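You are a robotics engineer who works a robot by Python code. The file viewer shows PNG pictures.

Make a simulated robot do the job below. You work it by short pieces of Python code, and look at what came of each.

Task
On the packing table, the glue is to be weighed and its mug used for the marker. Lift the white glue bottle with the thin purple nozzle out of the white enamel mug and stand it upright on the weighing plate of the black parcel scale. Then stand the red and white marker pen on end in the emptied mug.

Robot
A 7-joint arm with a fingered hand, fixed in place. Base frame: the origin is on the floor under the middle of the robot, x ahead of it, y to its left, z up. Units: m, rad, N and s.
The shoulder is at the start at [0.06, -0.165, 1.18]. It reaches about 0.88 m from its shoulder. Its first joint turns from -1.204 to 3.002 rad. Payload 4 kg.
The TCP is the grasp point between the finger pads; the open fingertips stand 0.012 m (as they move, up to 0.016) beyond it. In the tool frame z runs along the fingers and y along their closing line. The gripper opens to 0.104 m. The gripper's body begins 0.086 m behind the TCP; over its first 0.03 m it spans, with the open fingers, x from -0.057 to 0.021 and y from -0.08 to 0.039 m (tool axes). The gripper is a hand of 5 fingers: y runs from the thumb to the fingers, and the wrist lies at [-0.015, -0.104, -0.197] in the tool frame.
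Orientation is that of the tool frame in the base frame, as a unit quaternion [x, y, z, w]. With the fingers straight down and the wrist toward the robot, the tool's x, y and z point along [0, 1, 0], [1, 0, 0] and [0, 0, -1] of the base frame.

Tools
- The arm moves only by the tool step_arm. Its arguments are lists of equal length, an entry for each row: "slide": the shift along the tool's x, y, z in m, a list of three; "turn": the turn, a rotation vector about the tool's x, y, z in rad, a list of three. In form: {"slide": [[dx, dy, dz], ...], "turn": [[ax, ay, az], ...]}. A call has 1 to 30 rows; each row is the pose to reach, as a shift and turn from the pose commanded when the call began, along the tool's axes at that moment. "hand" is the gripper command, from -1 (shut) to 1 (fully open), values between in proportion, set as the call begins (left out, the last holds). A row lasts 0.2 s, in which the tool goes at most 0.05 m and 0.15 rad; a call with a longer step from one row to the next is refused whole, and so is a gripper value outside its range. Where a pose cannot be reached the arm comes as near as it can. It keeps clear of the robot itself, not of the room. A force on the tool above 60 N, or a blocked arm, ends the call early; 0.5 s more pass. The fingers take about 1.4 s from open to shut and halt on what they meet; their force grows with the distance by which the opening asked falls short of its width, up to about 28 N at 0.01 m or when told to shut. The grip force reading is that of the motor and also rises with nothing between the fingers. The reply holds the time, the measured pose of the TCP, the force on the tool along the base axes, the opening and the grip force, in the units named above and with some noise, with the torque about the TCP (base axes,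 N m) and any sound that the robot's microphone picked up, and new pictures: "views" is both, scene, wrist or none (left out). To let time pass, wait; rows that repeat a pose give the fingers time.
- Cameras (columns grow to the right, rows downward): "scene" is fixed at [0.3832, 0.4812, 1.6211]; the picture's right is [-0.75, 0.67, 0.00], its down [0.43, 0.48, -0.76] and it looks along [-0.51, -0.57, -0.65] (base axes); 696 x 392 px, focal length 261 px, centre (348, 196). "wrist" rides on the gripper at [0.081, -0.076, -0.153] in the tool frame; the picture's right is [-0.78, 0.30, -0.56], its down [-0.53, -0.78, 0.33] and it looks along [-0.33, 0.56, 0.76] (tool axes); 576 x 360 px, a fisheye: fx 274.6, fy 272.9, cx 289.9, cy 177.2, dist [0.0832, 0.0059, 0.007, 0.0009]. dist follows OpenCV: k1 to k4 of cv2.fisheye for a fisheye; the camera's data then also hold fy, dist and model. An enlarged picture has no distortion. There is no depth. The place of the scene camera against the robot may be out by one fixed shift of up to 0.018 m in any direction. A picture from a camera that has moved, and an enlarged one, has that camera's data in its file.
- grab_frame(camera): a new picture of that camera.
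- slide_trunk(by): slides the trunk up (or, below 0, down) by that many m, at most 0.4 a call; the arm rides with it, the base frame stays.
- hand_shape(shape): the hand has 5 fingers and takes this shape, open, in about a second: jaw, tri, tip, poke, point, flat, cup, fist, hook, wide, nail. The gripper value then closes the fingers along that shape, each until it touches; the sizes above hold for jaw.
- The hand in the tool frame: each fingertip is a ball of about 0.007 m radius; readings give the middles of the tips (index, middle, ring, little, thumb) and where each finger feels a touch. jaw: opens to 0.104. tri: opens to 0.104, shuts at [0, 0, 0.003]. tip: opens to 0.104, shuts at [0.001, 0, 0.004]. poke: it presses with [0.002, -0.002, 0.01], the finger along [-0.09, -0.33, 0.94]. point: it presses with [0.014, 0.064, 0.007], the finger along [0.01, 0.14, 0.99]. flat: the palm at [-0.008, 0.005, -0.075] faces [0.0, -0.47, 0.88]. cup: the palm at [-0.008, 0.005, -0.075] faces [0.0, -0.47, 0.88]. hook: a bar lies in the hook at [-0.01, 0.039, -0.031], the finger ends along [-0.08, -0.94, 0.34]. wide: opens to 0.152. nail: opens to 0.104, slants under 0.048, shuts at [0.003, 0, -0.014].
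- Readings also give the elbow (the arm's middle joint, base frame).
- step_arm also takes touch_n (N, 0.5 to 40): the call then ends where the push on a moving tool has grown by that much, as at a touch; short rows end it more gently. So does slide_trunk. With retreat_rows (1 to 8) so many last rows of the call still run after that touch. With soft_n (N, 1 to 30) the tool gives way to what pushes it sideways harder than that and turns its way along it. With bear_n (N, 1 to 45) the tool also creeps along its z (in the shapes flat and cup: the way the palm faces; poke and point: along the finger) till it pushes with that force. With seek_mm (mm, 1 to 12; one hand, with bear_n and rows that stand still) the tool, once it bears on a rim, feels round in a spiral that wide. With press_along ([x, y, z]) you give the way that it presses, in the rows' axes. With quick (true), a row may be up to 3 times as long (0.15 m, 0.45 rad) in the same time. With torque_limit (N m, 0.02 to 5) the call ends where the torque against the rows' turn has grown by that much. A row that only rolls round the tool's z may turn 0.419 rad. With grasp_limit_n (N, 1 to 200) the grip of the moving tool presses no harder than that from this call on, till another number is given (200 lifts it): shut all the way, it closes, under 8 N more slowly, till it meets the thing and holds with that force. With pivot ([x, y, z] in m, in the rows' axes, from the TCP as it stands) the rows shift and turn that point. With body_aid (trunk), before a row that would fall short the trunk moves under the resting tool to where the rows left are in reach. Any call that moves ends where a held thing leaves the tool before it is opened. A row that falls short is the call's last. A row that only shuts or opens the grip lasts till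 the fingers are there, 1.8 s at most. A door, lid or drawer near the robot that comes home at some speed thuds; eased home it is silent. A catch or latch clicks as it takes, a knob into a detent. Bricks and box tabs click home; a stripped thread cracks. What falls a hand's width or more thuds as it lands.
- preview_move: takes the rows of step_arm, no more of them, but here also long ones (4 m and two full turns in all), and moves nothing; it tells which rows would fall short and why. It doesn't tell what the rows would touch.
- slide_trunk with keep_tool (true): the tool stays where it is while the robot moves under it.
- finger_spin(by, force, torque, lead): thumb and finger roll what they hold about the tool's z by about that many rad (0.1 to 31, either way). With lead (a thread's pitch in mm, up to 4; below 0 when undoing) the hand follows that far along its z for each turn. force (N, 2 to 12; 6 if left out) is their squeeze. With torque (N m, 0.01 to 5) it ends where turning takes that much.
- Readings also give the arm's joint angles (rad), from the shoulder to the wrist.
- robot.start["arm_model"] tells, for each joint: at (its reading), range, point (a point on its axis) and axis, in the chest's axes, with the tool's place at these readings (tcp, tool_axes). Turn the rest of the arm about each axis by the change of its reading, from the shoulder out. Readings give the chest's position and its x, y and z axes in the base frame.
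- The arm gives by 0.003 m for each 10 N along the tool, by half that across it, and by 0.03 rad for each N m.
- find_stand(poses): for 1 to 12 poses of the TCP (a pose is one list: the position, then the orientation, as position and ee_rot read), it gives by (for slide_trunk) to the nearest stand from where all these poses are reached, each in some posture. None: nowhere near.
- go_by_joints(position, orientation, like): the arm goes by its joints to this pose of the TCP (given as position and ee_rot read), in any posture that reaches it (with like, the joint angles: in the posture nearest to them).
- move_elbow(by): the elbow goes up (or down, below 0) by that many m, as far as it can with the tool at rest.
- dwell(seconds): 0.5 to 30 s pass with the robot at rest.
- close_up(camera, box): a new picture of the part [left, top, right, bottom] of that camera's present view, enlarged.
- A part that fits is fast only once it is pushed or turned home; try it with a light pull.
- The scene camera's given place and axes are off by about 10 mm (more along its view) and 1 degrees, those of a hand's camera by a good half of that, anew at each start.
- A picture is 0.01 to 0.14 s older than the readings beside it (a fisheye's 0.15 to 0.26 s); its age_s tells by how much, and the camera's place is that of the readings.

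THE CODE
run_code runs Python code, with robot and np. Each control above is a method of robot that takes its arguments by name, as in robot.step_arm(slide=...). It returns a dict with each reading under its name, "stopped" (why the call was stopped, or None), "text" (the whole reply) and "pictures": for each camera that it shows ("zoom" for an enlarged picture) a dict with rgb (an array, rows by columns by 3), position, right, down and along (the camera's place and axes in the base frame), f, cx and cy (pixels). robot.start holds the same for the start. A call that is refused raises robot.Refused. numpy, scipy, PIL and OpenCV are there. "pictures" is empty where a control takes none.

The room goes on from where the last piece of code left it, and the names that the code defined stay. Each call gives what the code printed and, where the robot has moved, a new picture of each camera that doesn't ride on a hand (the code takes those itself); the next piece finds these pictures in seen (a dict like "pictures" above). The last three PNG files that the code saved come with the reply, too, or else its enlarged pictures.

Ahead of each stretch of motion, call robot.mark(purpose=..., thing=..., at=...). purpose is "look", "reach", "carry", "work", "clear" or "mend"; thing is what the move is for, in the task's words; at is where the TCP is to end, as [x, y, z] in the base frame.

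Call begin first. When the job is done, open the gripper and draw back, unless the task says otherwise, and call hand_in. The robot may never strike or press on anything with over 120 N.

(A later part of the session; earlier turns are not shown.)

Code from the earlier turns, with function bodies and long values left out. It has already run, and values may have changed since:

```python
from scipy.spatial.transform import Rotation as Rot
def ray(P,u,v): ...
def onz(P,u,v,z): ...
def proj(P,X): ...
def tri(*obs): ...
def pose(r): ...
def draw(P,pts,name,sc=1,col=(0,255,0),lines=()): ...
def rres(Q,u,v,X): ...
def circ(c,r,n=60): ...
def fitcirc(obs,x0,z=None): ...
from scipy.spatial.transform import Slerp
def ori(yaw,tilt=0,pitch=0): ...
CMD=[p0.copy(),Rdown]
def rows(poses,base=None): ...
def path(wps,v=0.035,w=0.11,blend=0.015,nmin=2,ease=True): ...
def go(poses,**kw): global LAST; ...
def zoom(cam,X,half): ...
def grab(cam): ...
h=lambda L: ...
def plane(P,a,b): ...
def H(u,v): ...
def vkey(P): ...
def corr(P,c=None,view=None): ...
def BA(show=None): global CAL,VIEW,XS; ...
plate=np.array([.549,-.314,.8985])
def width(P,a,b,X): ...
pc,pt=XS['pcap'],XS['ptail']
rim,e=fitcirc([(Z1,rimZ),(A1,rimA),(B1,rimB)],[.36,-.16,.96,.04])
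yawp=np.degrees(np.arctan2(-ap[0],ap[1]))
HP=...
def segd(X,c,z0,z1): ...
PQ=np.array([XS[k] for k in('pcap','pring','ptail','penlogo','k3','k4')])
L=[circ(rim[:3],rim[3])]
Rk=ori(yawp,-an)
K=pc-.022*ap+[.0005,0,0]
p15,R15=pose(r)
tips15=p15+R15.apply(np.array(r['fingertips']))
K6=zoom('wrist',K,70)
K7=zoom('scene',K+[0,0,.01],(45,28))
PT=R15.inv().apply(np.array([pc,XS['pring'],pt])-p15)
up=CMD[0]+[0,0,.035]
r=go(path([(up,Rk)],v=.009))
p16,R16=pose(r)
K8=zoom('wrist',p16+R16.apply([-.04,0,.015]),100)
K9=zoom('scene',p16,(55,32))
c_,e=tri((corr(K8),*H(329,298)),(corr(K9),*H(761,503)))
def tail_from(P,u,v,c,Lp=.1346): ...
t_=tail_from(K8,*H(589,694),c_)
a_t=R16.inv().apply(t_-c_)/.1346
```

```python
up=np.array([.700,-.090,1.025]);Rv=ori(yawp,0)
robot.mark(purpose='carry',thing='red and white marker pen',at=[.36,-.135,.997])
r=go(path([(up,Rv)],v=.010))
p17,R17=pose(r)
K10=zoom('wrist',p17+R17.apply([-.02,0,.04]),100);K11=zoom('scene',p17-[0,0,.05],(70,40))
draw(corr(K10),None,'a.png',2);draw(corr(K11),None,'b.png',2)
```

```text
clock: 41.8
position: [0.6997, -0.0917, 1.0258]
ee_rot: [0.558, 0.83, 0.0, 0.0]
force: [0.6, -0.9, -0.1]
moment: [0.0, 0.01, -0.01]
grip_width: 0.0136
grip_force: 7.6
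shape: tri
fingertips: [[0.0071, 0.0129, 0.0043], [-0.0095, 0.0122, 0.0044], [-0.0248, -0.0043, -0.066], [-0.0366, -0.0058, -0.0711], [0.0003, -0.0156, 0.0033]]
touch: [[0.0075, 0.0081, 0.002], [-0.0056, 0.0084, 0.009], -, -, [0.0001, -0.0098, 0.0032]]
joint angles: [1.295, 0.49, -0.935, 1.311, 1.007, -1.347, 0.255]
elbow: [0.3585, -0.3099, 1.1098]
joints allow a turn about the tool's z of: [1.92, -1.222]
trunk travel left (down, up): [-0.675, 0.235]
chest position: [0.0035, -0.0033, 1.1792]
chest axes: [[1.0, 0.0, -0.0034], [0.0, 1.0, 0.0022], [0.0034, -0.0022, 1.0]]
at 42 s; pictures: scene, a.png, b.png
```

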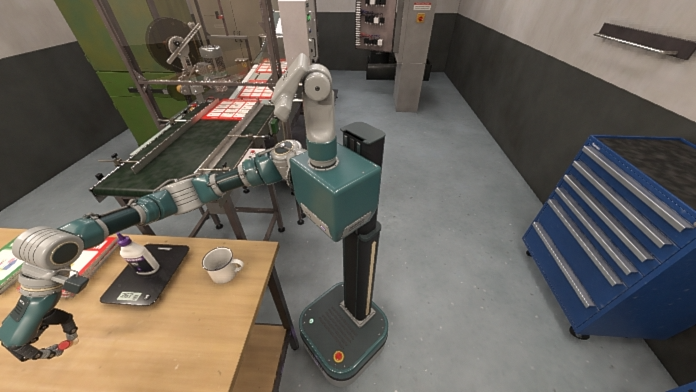

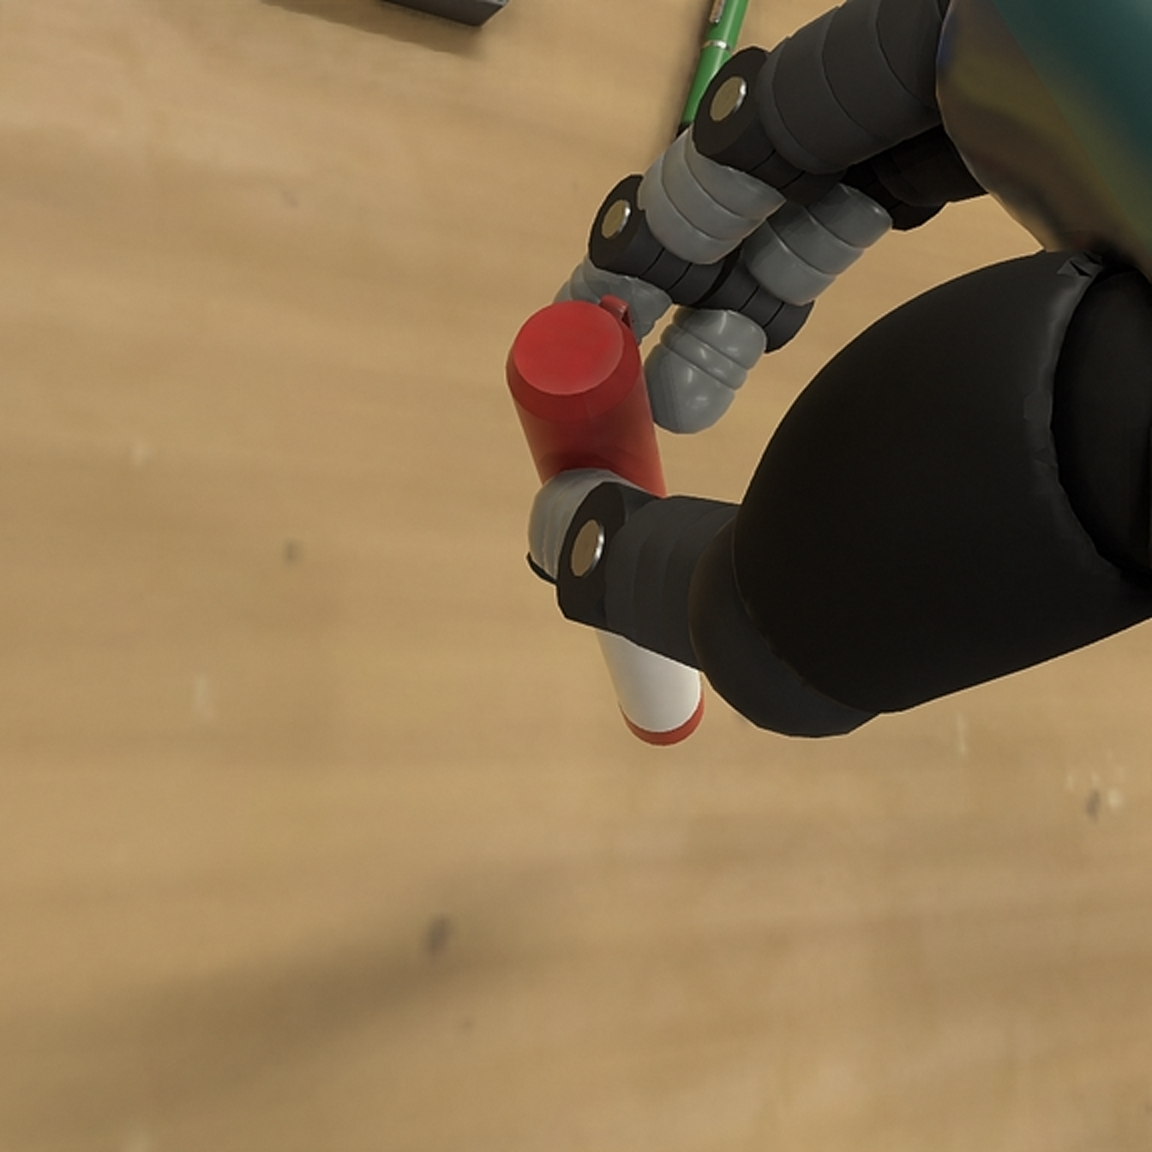

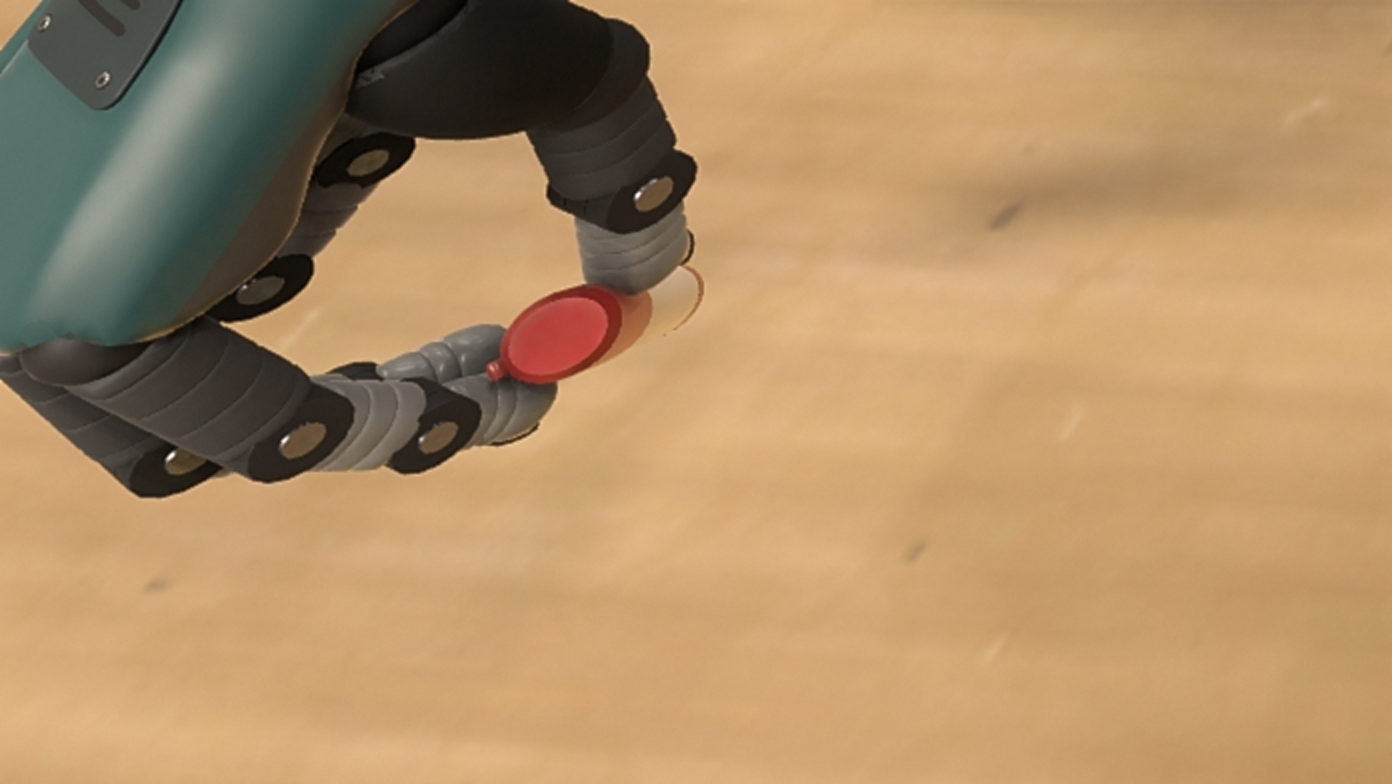

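```python
c_,e=tri((corr(K10),*H(568,348)),(corr(K11),*H(557,335)));print('cap end',c_,e)
t_=tail_from(K10,*H(662,706),c_);print('tail',t_,'in scene',proj(corr(K11),t_)*2)
t2,e=tri((corr(K10),*H(662,706)),(corr(K11),*H(664,302)));print(t2,e,np.linalg.norm(t2-c_))
a_t=R17.inv().apply(t_-c_)/.1346;print('axis in tool',a_t,np.degrees(np.arctan2(a_t[2],-a_t[0])),'cap in tool',R17.inv().apply(c_-p17))
```

```text
cap end [ 0.695128   -0.07730535  1.0330539 ] [np.float64(7.62505616579607e-05), np.float64(7.62505616578374e-05)]
tail [ 0.72624644 -0.16430634  0.93517831] in scene [[657.75614262 295.99466339]]
[ 0.72809053 -0.16626602  0.93060895] [np.float64(0.0005628106760299334), np.float64(0.000562810676029895)] 0.13962627602766317
axis in tool [-0.685819   -0.02987039  0.7271589 ] 46.67584098546982 cap in tool [ 0.0150556   0.00119923 -0.0072539 ]
at 42 s; pictures: none, as the robot has not moved
```

```python
aT=R17.inv().apply((t_+t2)/2-c_);aT/=np.linalg.norm(aT);capT=R17.inv().apply(c_-p17);tailT=capT+.1346*aT
yw=50;f_=np.array([-np.sin(np.radians(yw)),np.cos(np.radians(yw)),0]);lean=np.radians(11)
want=-(np.cos(lean)*np.array([0,0,1])+np.sin(lean)*f_)
def align(R,aT,want):
    v=R.apply(aT);c=np.cross(v,want);return Rot.from_rotvec(c/np.linalg.norm(c)*np.arctan2(np.linalg.norm(c),v@want))*R
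Rm=align(ori(yw,31),aT,want);print(Rm.apply(aT),Rm.apply([0,0,1]))
foot=np.r_[rim[:2],.883]+.014*f_
M=foot-Rm.apply(tailT);hovM=M+[0,0,.098];print(M,hovM)
sl=Slerp([0,1],Rot.concatenate([CMD[1],Rm]))
pp=path([(np.array([.60,-.095,1.085]),sl(.35)),(np.array([.46,-.11,1.098]),sl(.8)),(hovM,Rm)],v=.028,blend=.02)
for p_,R_ in pp:
    X=p_+R_.apply(HP);print(p_.round(3),'tail',(p_+R_.apply(tailT)).round(3),'bottle',segd(X,plate,0,1.075).round(2).min())
pv=robot.preview_move(**rows(pp+[(M,Rm)]));print(pv['text'][:100])
if 'every row' in pv['text']:
    robot.mark(purpose='carry',thing='red and white marker pen',at=M.tolist())
    r=go(pp)
    p18,R18=pose(r)
    M1=zoom('wrist',p18+R18.apply([-.03,0,.06]),100);M2=zoom('scene',p18-[0,0,.09],(70,42))
    ln=[p18+R18.apply(np.array([capT,tailT]))]+L
    draw(corr(M1),None,'a.png',2,lines=ln);draw(corr(M2),None,'b.png',2,lines=ln)
```

```text
[ 0.14616817 -0.12264966 -0.98162718] [-0.39432857  0.35569672 -0.84733985]
[ 0.34401023 -0.13587554  1.00096392] [ 0.34401023 -0.13587554  1.09896392]
[ 0.694 -0.09   1.028] tail [ 0.721 -0.161  0.937] bottle 0.19
[ 0.677 -0.091  1.039] tail [ 0.704 -0.159  0.945] bottle 0.18
[ 0.654 -0.092  1.053] tail [ 0.681 -0.155  0.955] bottle 0.18
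[ 0.631 -0.093  1.066] tail [ 0.658 -0.151  0.966] bottle 0.17
[ 0.607 -0.095  1.079] tail [ 0.634 -0.148  0.975] bottle 0.17
[ 0.582 -0.097  1.086] tail [ 0.608 -0.145  0.98 ] bottle 0.16
[ 0.556 -0.1    1.089] tail [ 0.581 -0.142  0.981] bottle 0.15
[ 0.529 -0.103  1.092] tail [ 0.553 -0.139  0.981] bottle 0.15
[ 0.502 -0.105  1.094] tail [ 0.524 -0.137  0.981] bottle 0.15
[ 0.476 -0.109  1.096] tail [ 0.496 -0.135  0.982] bottle 0.15
[ 0.449 -0.113  1.098] tail [ 0.468 -0.135  0.982] bottle 0.16
[ 0.423 -0.118  1.098] tail [ 0.44  -0.137  0.982] bottle 0.16
[ 0.396 -0.124  1.099] tail [ 0.412 -0.14   0.982] bottle 0.17
[ 0.37  -0.13   1.099] tail [ 0.385 -0.143  0.981] bottle 0.19
[ 0.351 -0.134  1.099] tail [ 0.364 -0.145  0.981] bottle 0.2
[ 0.344 -0.136  1.099] tail [ 0.357 -0.146  0.981] bottle 0.2
every row is in reach
fingertips at the last pose, as now bent (base frame): [[0.345, -0.122, 1.005]
clock: 45.2
position: [0.3421, -0.1366, 1.0987]
ee_rot: [0.324, 0.905, 0.106, -0.255]
force: [-0.1, -0.3, 0.0]
moment: [-0.01, 0.0, 0.01]
grip_width: 0.0135
grip_force: 8.4
shape: tri
fingertips: [[0.0071, 0.0129, 0.0043], [-0.0095, 0.0122, 0.0044], [-0.0248, -0.0043, -0.066], [-0.0366, -0.0058, -0.0711], [0.0003, -0.0156, 0.0033]]
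touch: [[0.007, 0.0077, 0.0022], [-0.0056, 0.0088, 0.0101], -, -, [-0.0002, -0.01, 0.0027]]
joint angles: [0.721, 1.222, -0.316, 2.199, 2.093, -1.368, 0.202]
elbow: [0.1552, -0.4824, 1.105]
joints allow a turn about the tool's z of: [3.316, -2.967]
trunk travel left (down, up): [-0.675, 0.235]
chest position: [0.0016, -0.0045, 1.1821]
chest axes: [[1.0, 0.0, -0.0013], [0.0, 1.0, 0.0034], [0.0013, -0.0034, 1.0]]
at 45 s; pictures: scene, a.png, b.png
```

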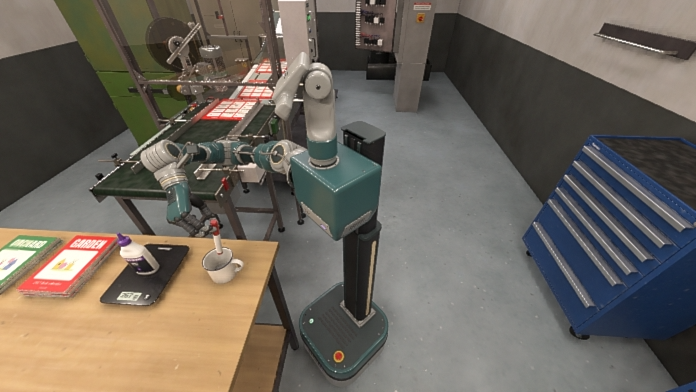

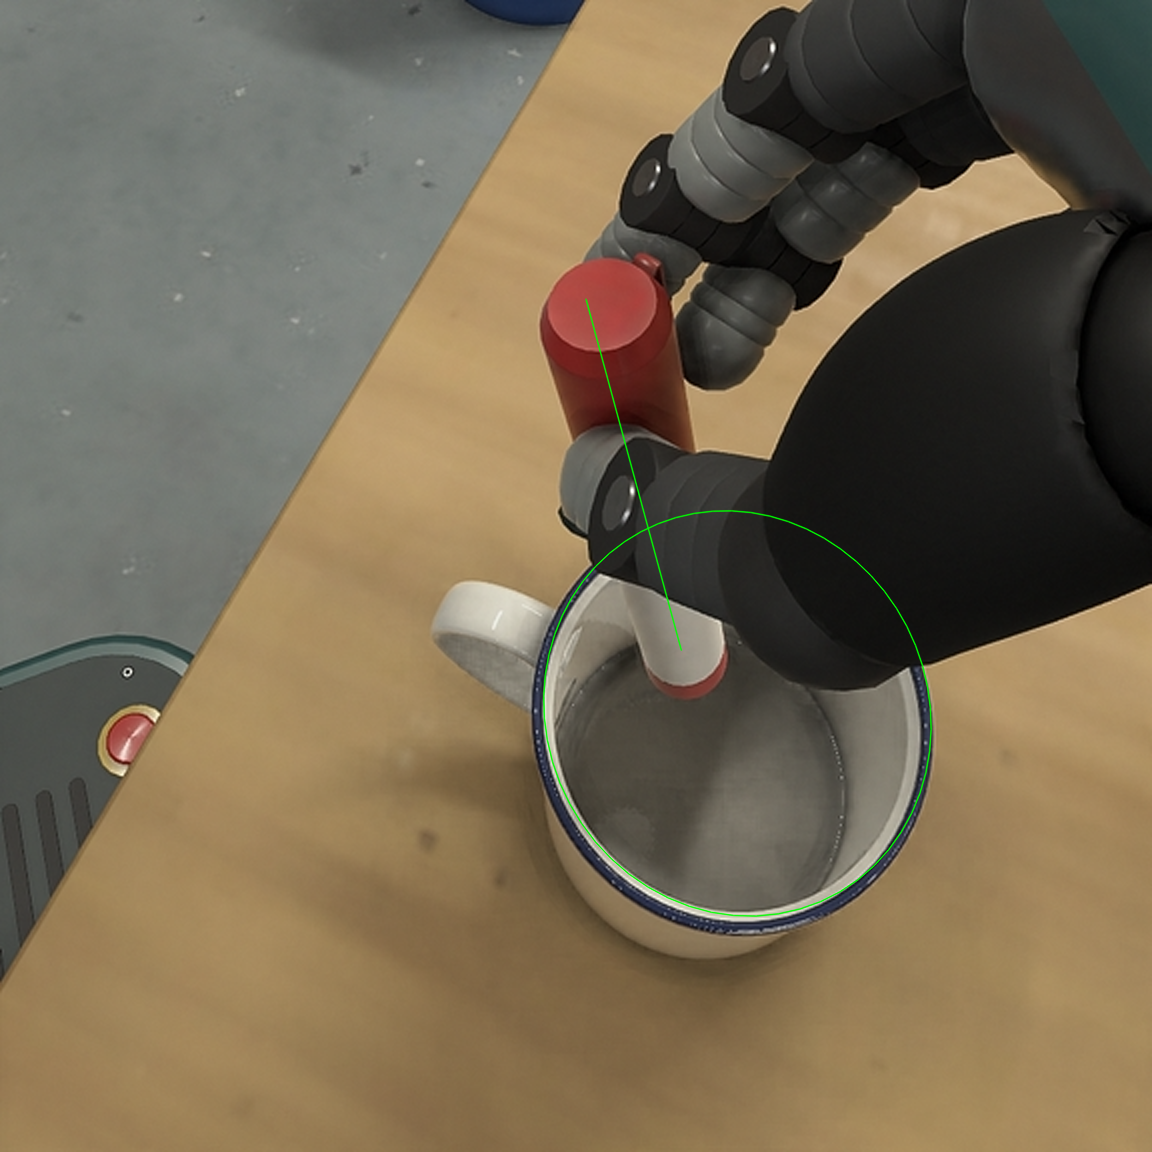

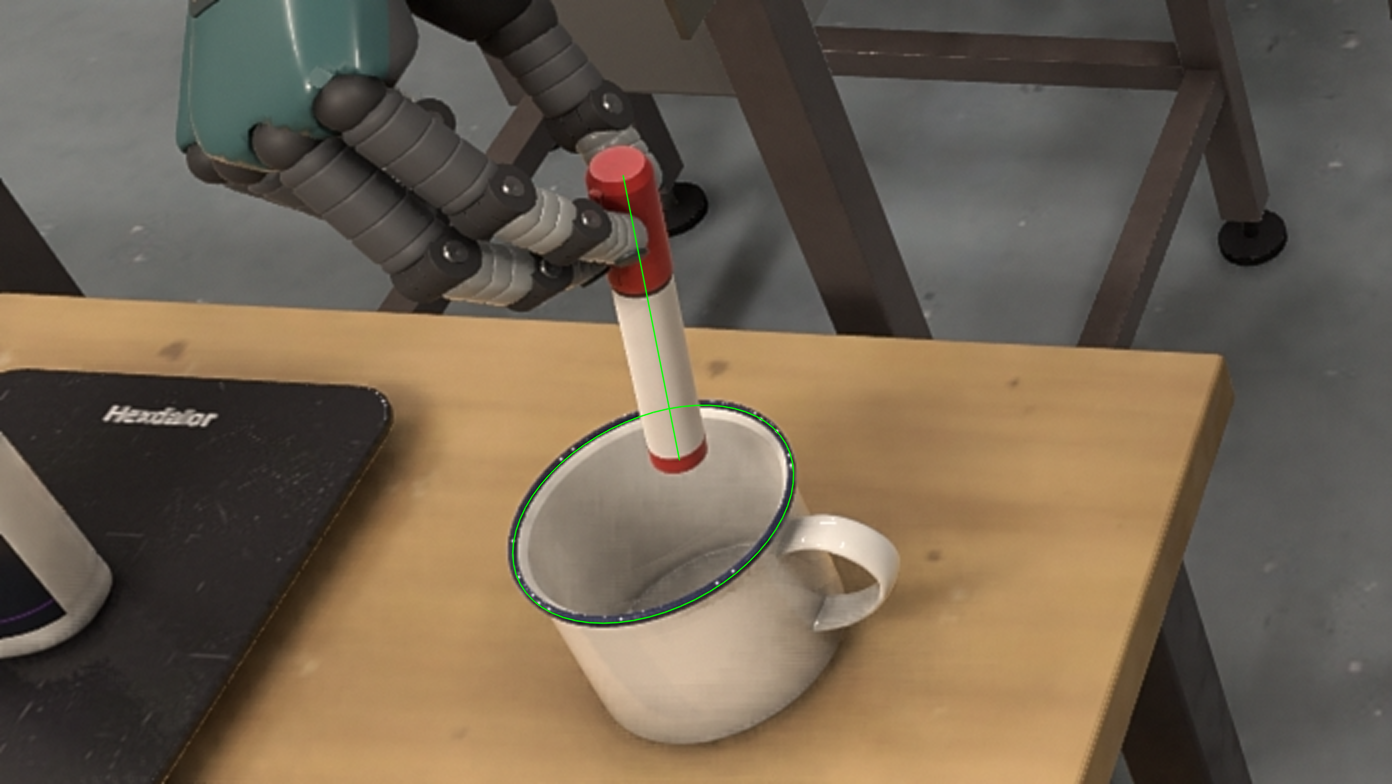

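```python
c_,e=tri((corr(M1),*H(602,305)),(corr(M2),*H(618,165)));print('cap end',c_,e)
t_,e=tri((corr(M1),*H(688,662)),(corr(M2),*H(679,454)));print('tail',t_,e,np.linalg.norm(t_-c_))
a_w=(t_-c_)/np.linalg.norm(t_-c_);print(a_w,np.degrees(np.arccos(-a_w[2])))
rimM=h([(540,690),(555,790),(620,885),(735,928),(840,900),(910,810),(926,720),(560,615)])
print('rim in this view',fitcirc([(M1,rimM)],rim,z=rim[2]),rim)
dl=foot-t_;dl[2]=.8815+.0016+.007-t_[2];print(dl)
dl[:2]=np.clip(dl[:2],-.005,.005)
low=CMD[0]+dl
robot.mark(purpose='carry',thing='red and white marker pen',at=(low-[0,0,.007]).tolist())
r=go(path([(CMD[0]+[dl[0],dl[1],-.03],Rm),(low,Rm)],v=.017,blend=.008))
p19,R19=pose(r)
capT=R18.inv().apply(c_-p18);tailT=R18.inv().apply(t_-p18)
M3=zoom('wrist',p19+R19.apply([-.03,0,.05]),100);M4=zoom('scene',p19-[0,0,.05],(50,30))
ln=[p19+R19.apply(np.array([capT,tailT]))]+L;print(ln[0])
draw(corr(M3),None,'a.png',2,lines=ln);draw(corr(M4),None,'b.png',2,lines=ln)
```

```text
cap end [ 0.33625994 -0.13293771  1.11489861] [np.float64(0.0007430531979354066), np.float64(0.000743053197935345)]
tail [ 0.35535025 -0.14937559  0.98049824] [np.float64(0.0006687810094894984), np.float64(0.000668781009489471)] 0.1367410050359106
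[ 0.13960922 -0.12021182 -0.98288269] 10.616388980058
rim in this view (array([ 0.36610072, -0.15666588,  0.95696977,  0.04330497]), np.float64(0.0004756806487073925)) [ 0.36809217 -0.15504039  0.95696977  0.04344135]
[ 0.0020173   0.00333423 -0.09039824]
clock: 47.3
position: [0.3493, -0.1336, 1.0099]
ee_rot: [0.323, 0.905, 0.106, -0.257]
force: [-0.2, -0.2, -0.4]
moment: [0.0, 0.0, 0.03]
grip_width: 0.0135
grip_force: 8.5
shape: tri
fingertips: [[0.0071, 0.0129, 0.0043], [-0.0095, 0.0122, 0.0044], [-0.0248, -0.0043, -0.066], [-0.0366, -0.0058, -0.0711], [0.0003, -0.0156, 0.0033]]
touch: [[0.0063, 0.0075, 0.0022], [-0.0056, 0.0089, 0.01], -, -, [0.0004, -0.0098, 0.0026]]
joint angles: [0.468, 1.255, -0.377, 2.213, 1.976, -1.187, 0.019]
elbow: [0.1263, -0.488, 1.0914]
joints allow a turn about the tool's z of: [3.316, -3.142]
trunk travel left (down, up): [-0.675, 0.235]
chest position: [0.0019, -0.0045, 1.1824]
chest axes: [[1.0, 0.0, -0.0015], [0.0, 1.0, 0.0034], [0.0015, -0.0034, 1.0]]
[[ 0.34350704 -0.12997996  1.026125  ]
 [ 0.36217574 -0.14613299  0.8916309 ]]
at 47 s; pictures: scene, a.png, b.png
```

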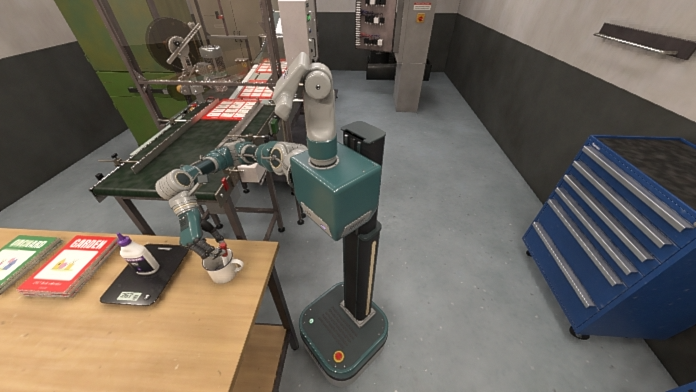

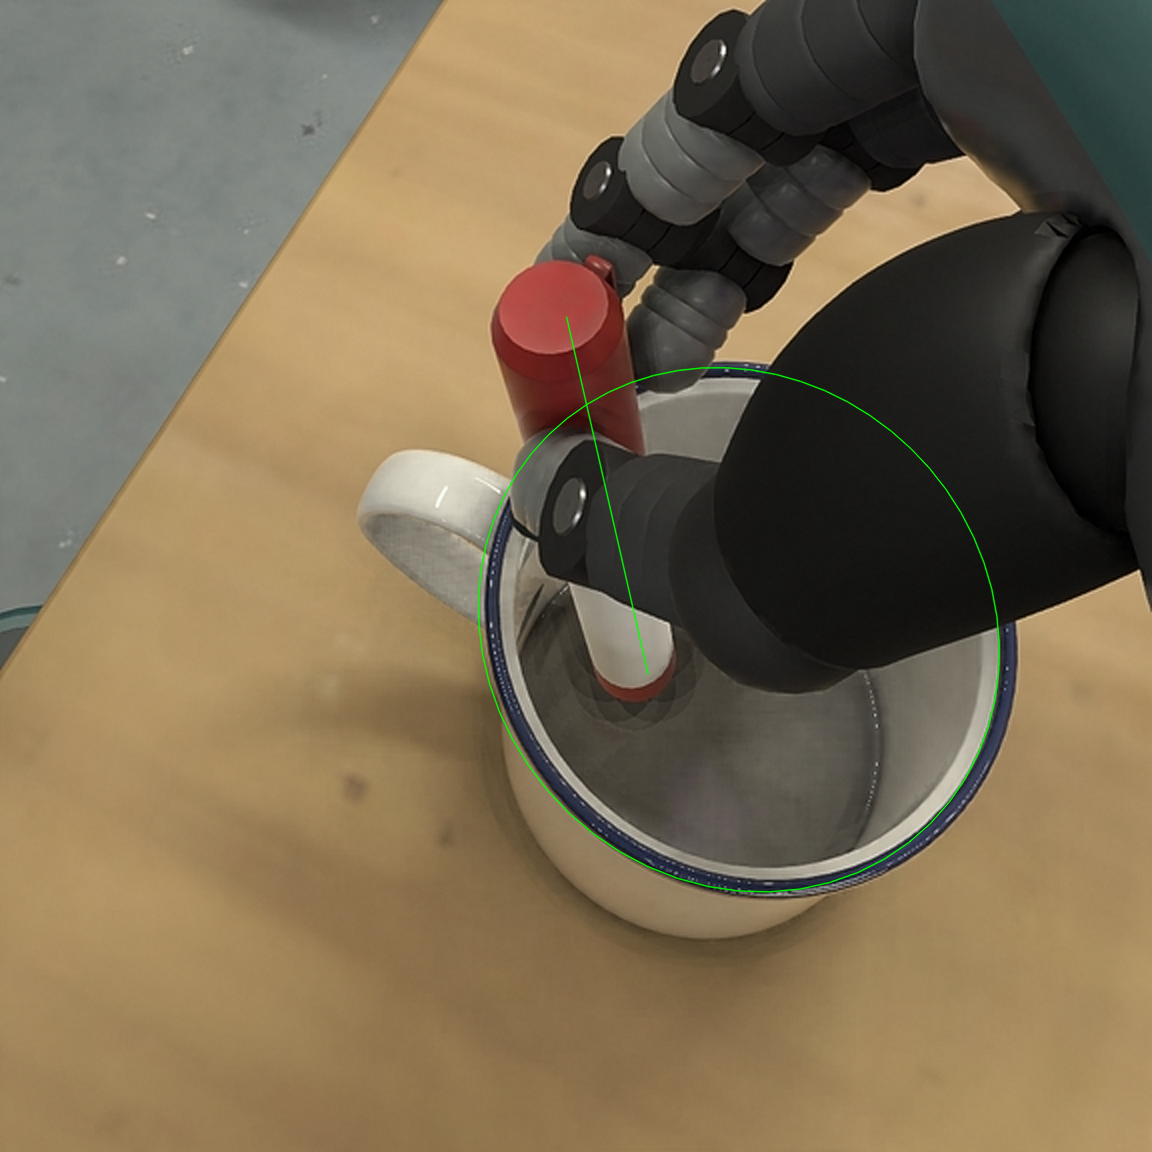

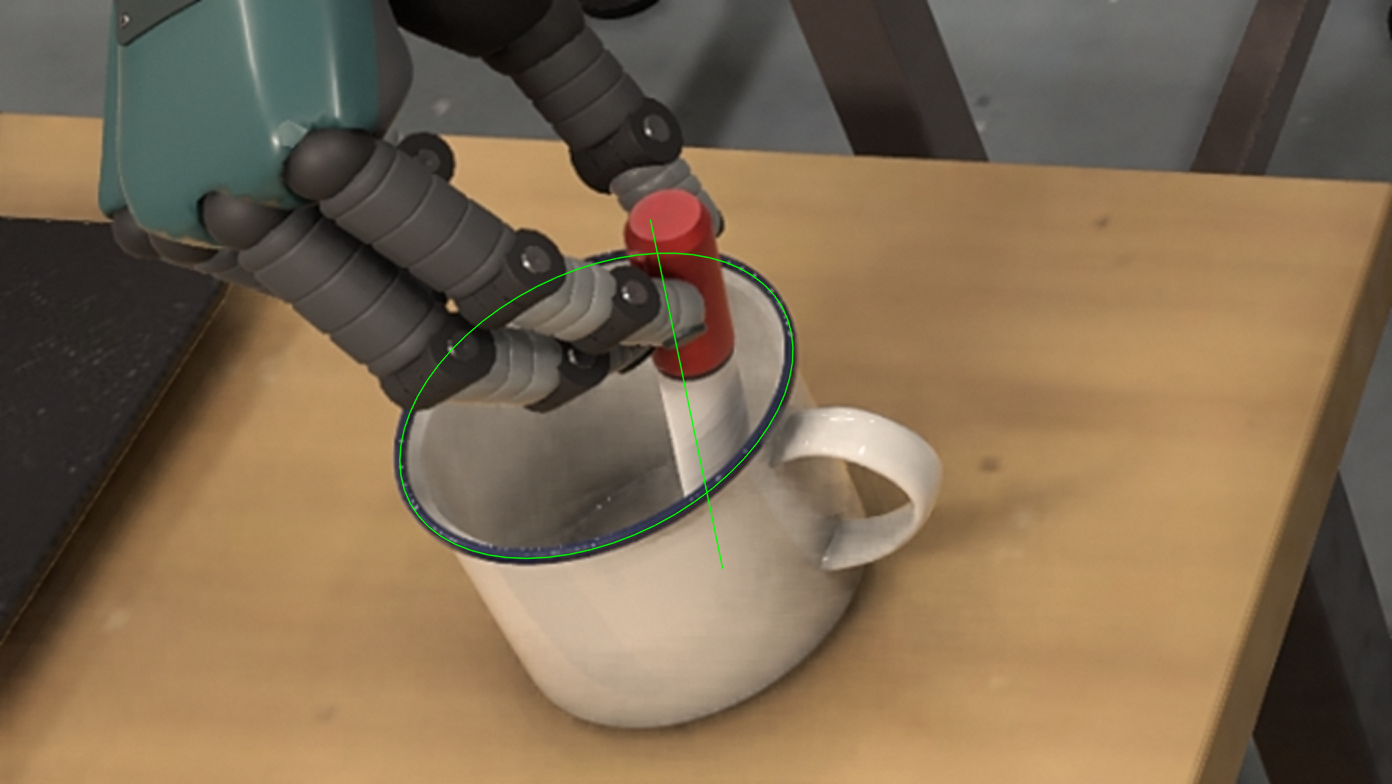

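```python
q=CMD[0].copy()
robot.mark(purpose='carry',thing='red and white marker pen',at=(q+.003*f_-[0,0,.009]).tolist())
seq=[(q+min(1,z/.006)*.003*f_-[0,0,z],Rm) for z in(.003,.0055,.007,.0085,.010,.011,.012)]
r=go(seq,touch_n=1.2)
p20,R20=pose(r)
M5=zoom('wrist',p20+R20.apply([-.03,0,.05]),100);M6=zoom('scene',p20-[0,0,.05],(50,30))
ln=[p20+R20.apply(np.array([capT,tailT]))]+L;print(ln[0],q)
draw(corr(M5),None,'a.png',2,lines=L);draw(corr(M6),None,'b.png',2,lines=L)
```

```text
clock: 49.5
position: [0.3447, -0.1331, 0.9994]
ee_rot: [0.323, 0.905, 0.106, -0.257]
force: [-0.5, 0.2, 1.4]
moment: [0.02, 0.02, -0.03]
grip_width: 0.0136
grip_force: 8.1
shape: tri
fingertips: [[0.0071, 0.0129, 0.0043], [-0.0095, 0.0122, 0.0044], [-0.0248, -0.0043, -0.066], [-0.0366, -0.0058, -0.0711], [0.0003, -0.0156, 0.0033]]
touch: [[0.0073, 0.0083, 0.0018], [-0.0056, 0.0098, 0.0107], -, -, [0.0007, -0.0101, 0.0028]]
joint angles: [0.426, 1.269, -0.377, 2.225, 1.965, -1.154, 0.0]
elbow: [0.1239, -0.4877, 1.0894]
joints allow a turn about the tool's z of: [3.316, -3.142]
trunk travel left (down, up): [-0.677, 0.233]
chest position: [0.0016, -0.0044, 1.1824]
chest axes: [[1.0, 0.0, -0.0013], [0.0, 1.0, 0.0033], [0.0013, -0.0033, 1.0]]
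stopped in row 7: the force on the tool changed by as much as was asked; the commanded pose now lies on the row's line, as far along as the tool got
[[ 0.33890704 -0.12947996  1.015625  ]
 [ 0.35757574 -0.14563299  0.8811309 ]] [ 0.34602753 -0.13254131  1.00856567]
at 50 s; pictures: scene, a.png, b.png
```

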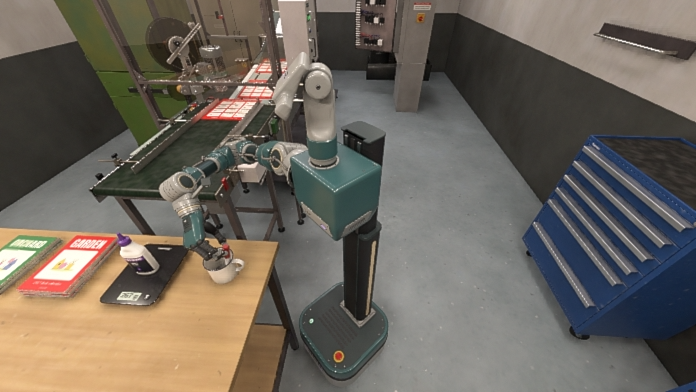

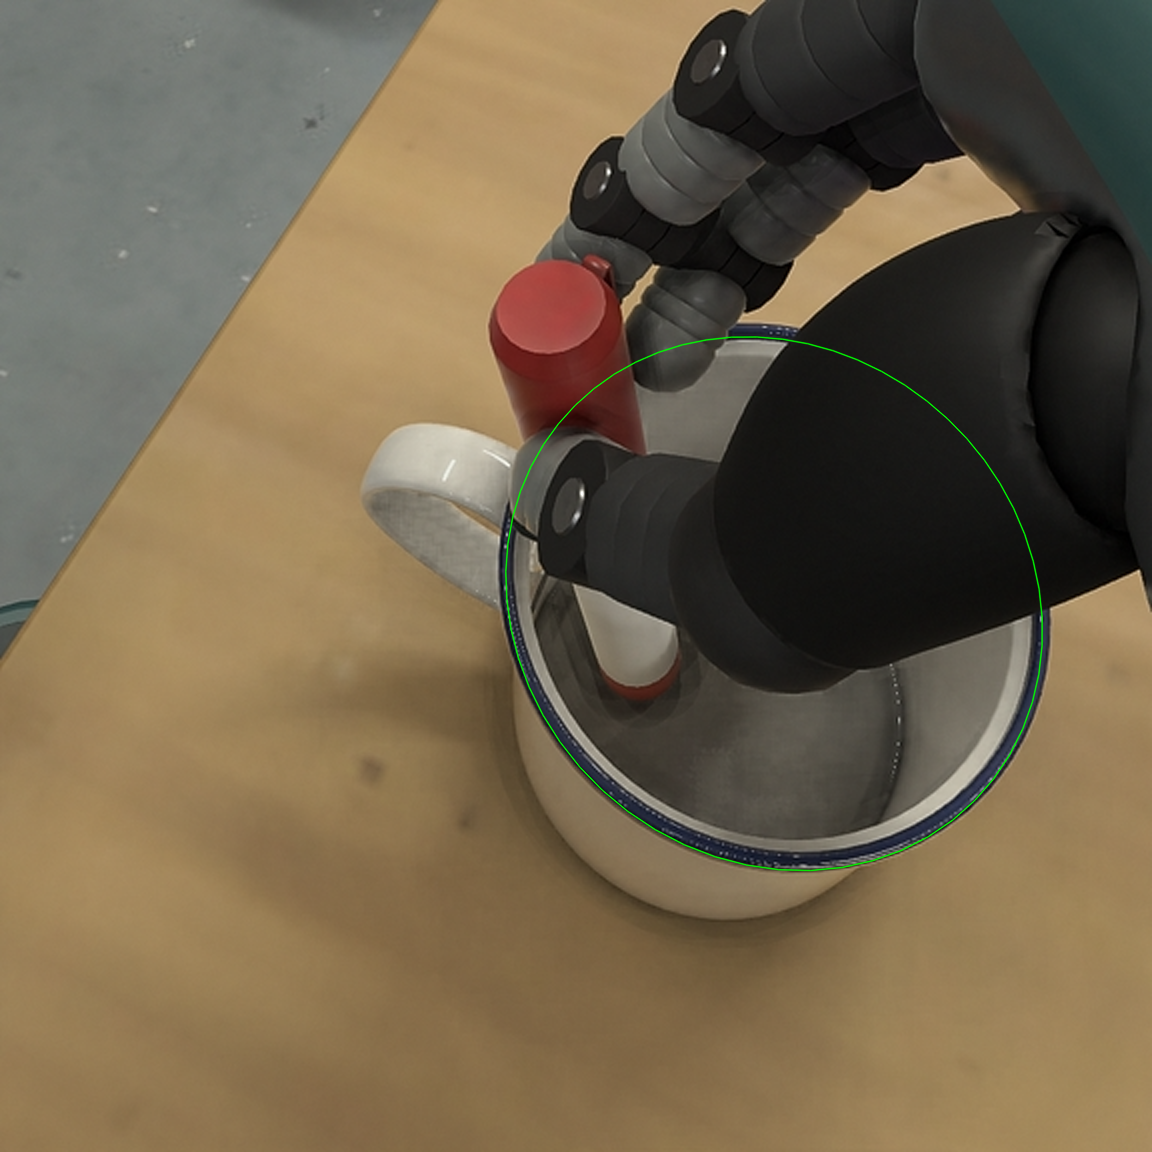

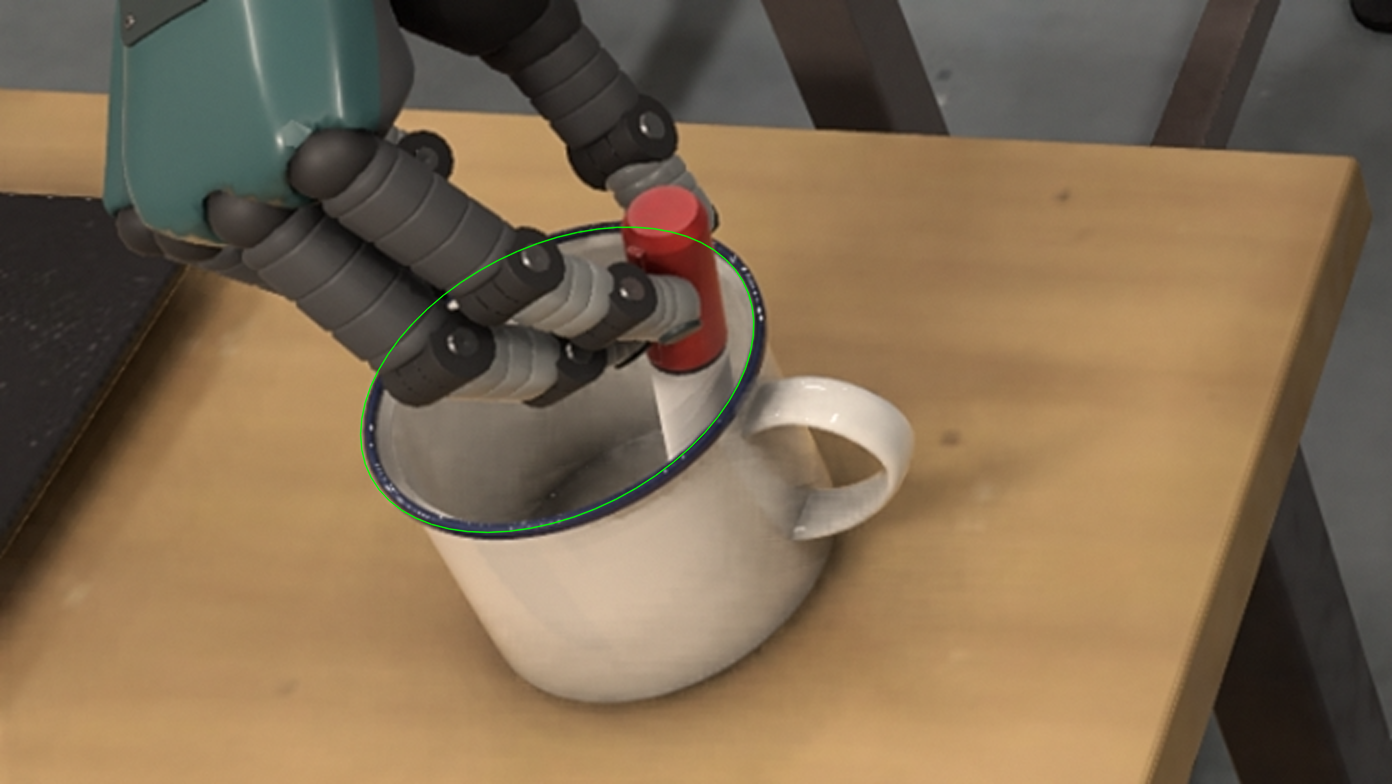

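```python
CMD[0]=np.r_[(q+.003*f_)[:2],.9985];CMD[1]=Rm
b1=CMD[0]+Rm.apply([0,0,-.055]);b2=np.array([.385,-.215,1.13])
pp=[(CMD[0].copy(),Rm)]*4+path([(b1,Rm),(b2,ori(50,15))],v=.025,blend=.012)
print(min(segd(p_+R_.apply(HP),plate,0,1.075).min() for p_,R_ in pp),robot.preview_move(**rows(pp))['text'][:30])
robot.mark(purpose='clear',thing='red and white marker pen',at=b2.tolist())
r=go(pp,hand=0.6)
N1=zoom('wrist',[.36,-.15,.95],70);N2=zoom('scene',[.46,-.24,.95],(80,45))
draw(corr(N1),None,'a.png',2);draw(corr(N2),None,'b.png',2,lines=L)
```

```text
0.15622916475166965 every row is in reach
fingerti
clock: 53.9
position: [0.3854, -0.2164, 1.1303]
ee_rot: [0.339, 0.931, 0.049, -0.126]
force: [0.2, 0.6, 0.5]
moment: [-0.03, -0.02, -0.03]
grip_width: 0.083
grip_force: 0.1
shape: tri
fingertips: [[0.0093, 0.0477, 0.0031], [-0.0086, 0.0488, 0.0027], [-0.0246, -0.007, -0.0554], [-0.0351, -0.0082, -0.0624], [-0.0004, -0.0499, 0.0034]]
joint angles: [0.888, 1.258, -0.302, 2.053, 1.995, -1.571, 0.023]
elbow: [0.157, -0.4887, 1.1257]
joints allow a turn about the tool's z of: [3.316, -2.618]
trunk travel left (down, up): [-0.677, 0.233]
chest position: [0.002, -0.0047, 1.1824]
chest axes: [[1.0, 0.0, -0.0016], [0.0, 1.0, 0.0036], [0.0016, -0.0036, 1.0]]
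at 54 s; pictures: scene, a.png, b.png
```

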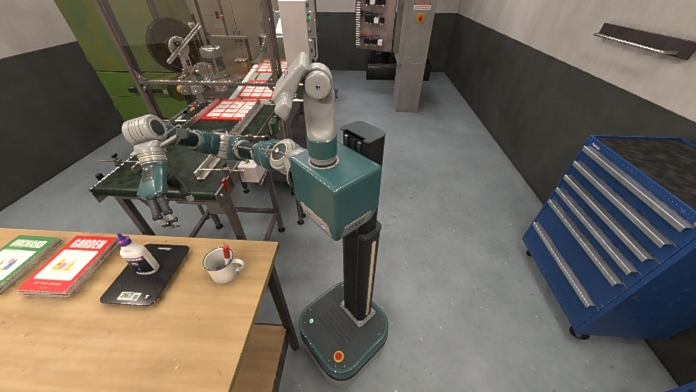

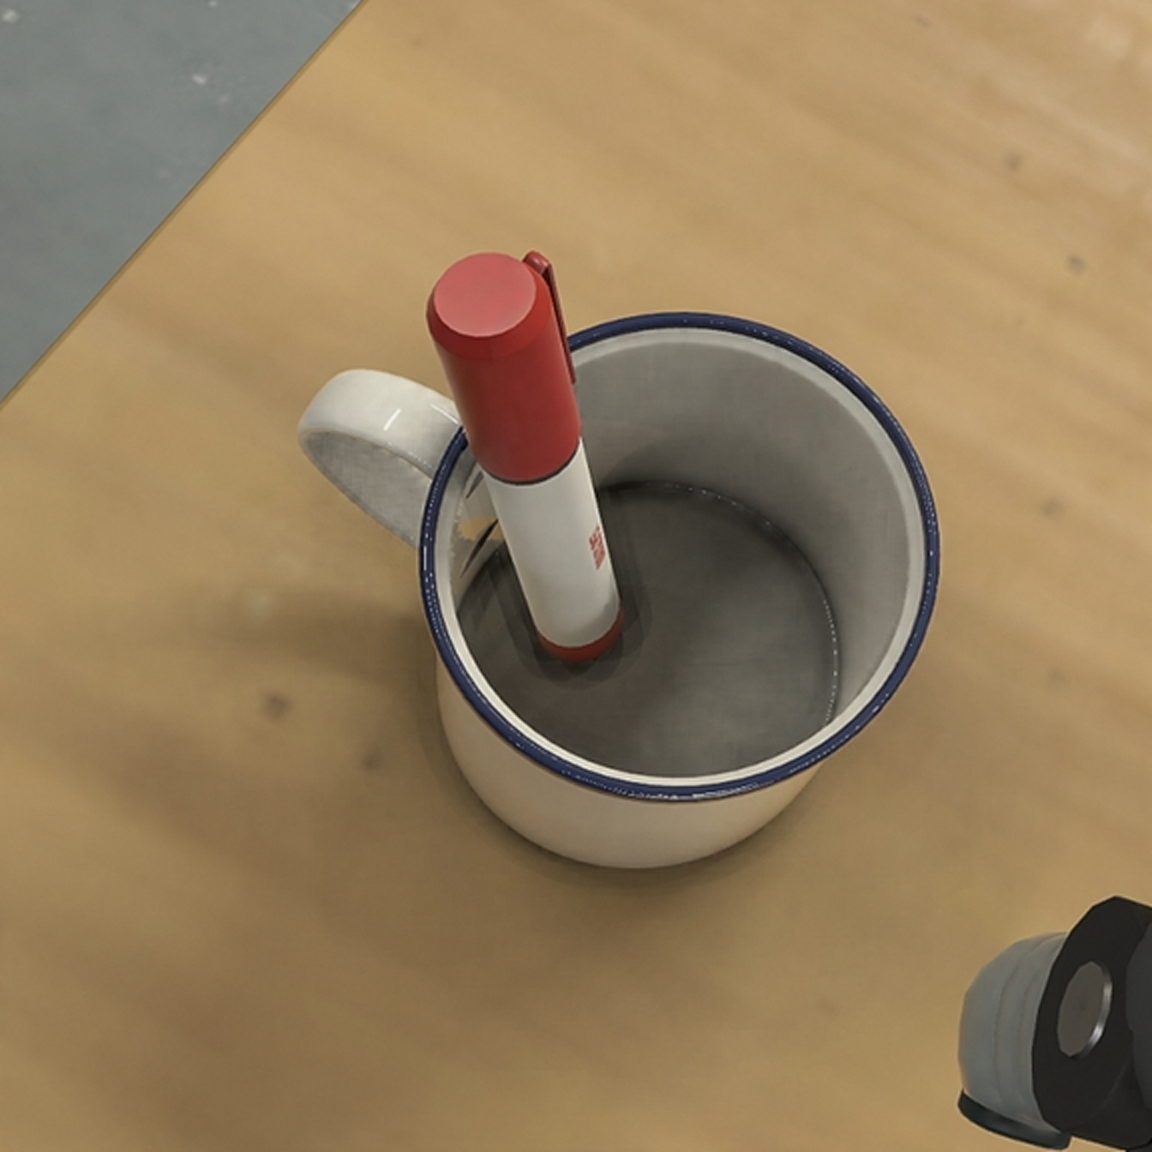

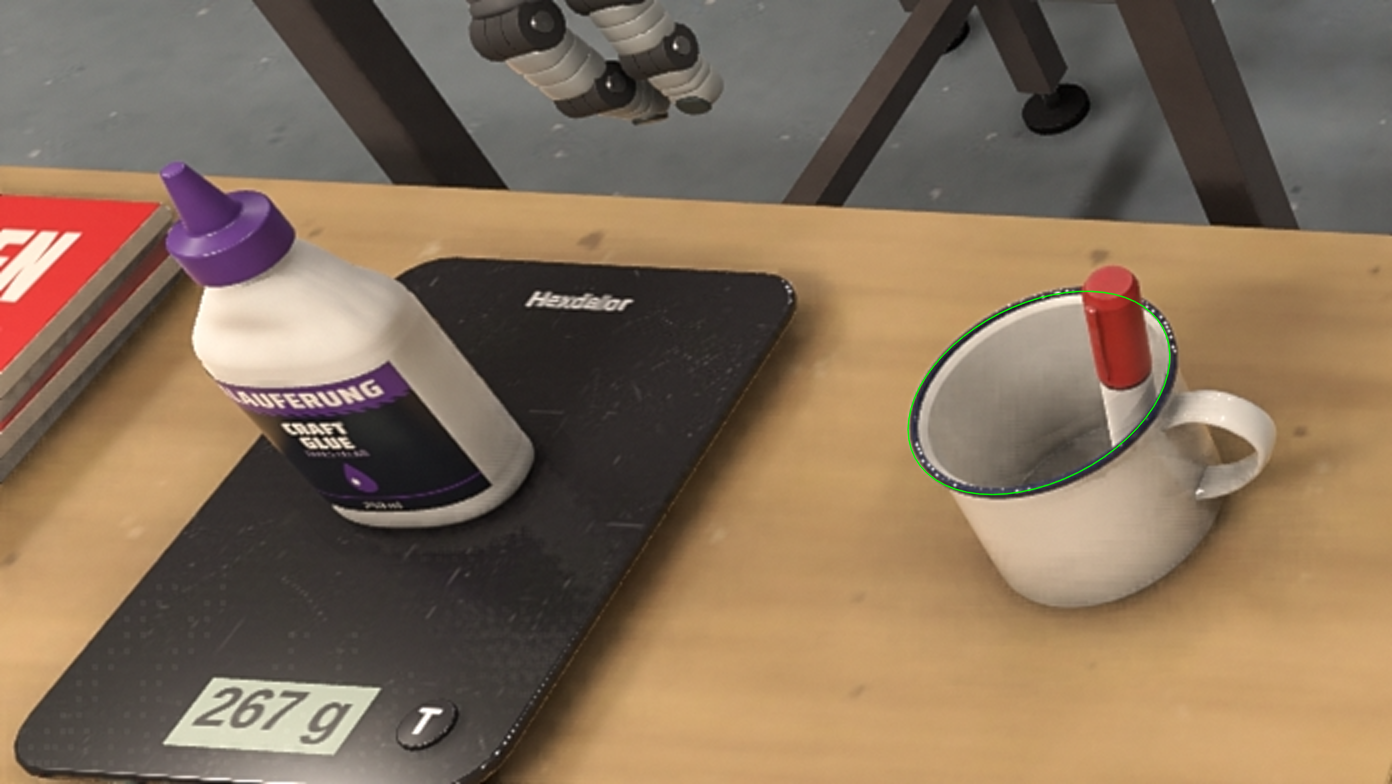

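```python
robot.dwell(seconds=3)
N3=zoom('wrist',[.36,-.15,.95],70);N4=zoom('scene',[.46,-.24,.95],(80,45))
draw(corr(N3),None,'a.png',2);draw(corr(N4),None,'b.png',2,lines=[np.array([plate,plate+[0,0,.1766]])])
c_,e=tri((corr(N1),*H(485,294)),(corr(N2),*H(1110,281)));t_=tail_from(N1,*H(580,622),c_);print(c_,e,t_,np.degrees(np.arccos((c_-t_)[2]/.1346)))
print(np.abs(N4['rgb'].astype(int)-N2['rgb']).mean())
```

```text
[ 0.33654328 -0.1275359   1.01565095] [np.float64(0.0008129569670727029), np.float64(0.0008129569670727023)] [ 0.35621421 -0.14427758  0.88355277] 11.064141266324677
0.9098028579247791
at 57 s; pictures: scene, a.png, b.png
```

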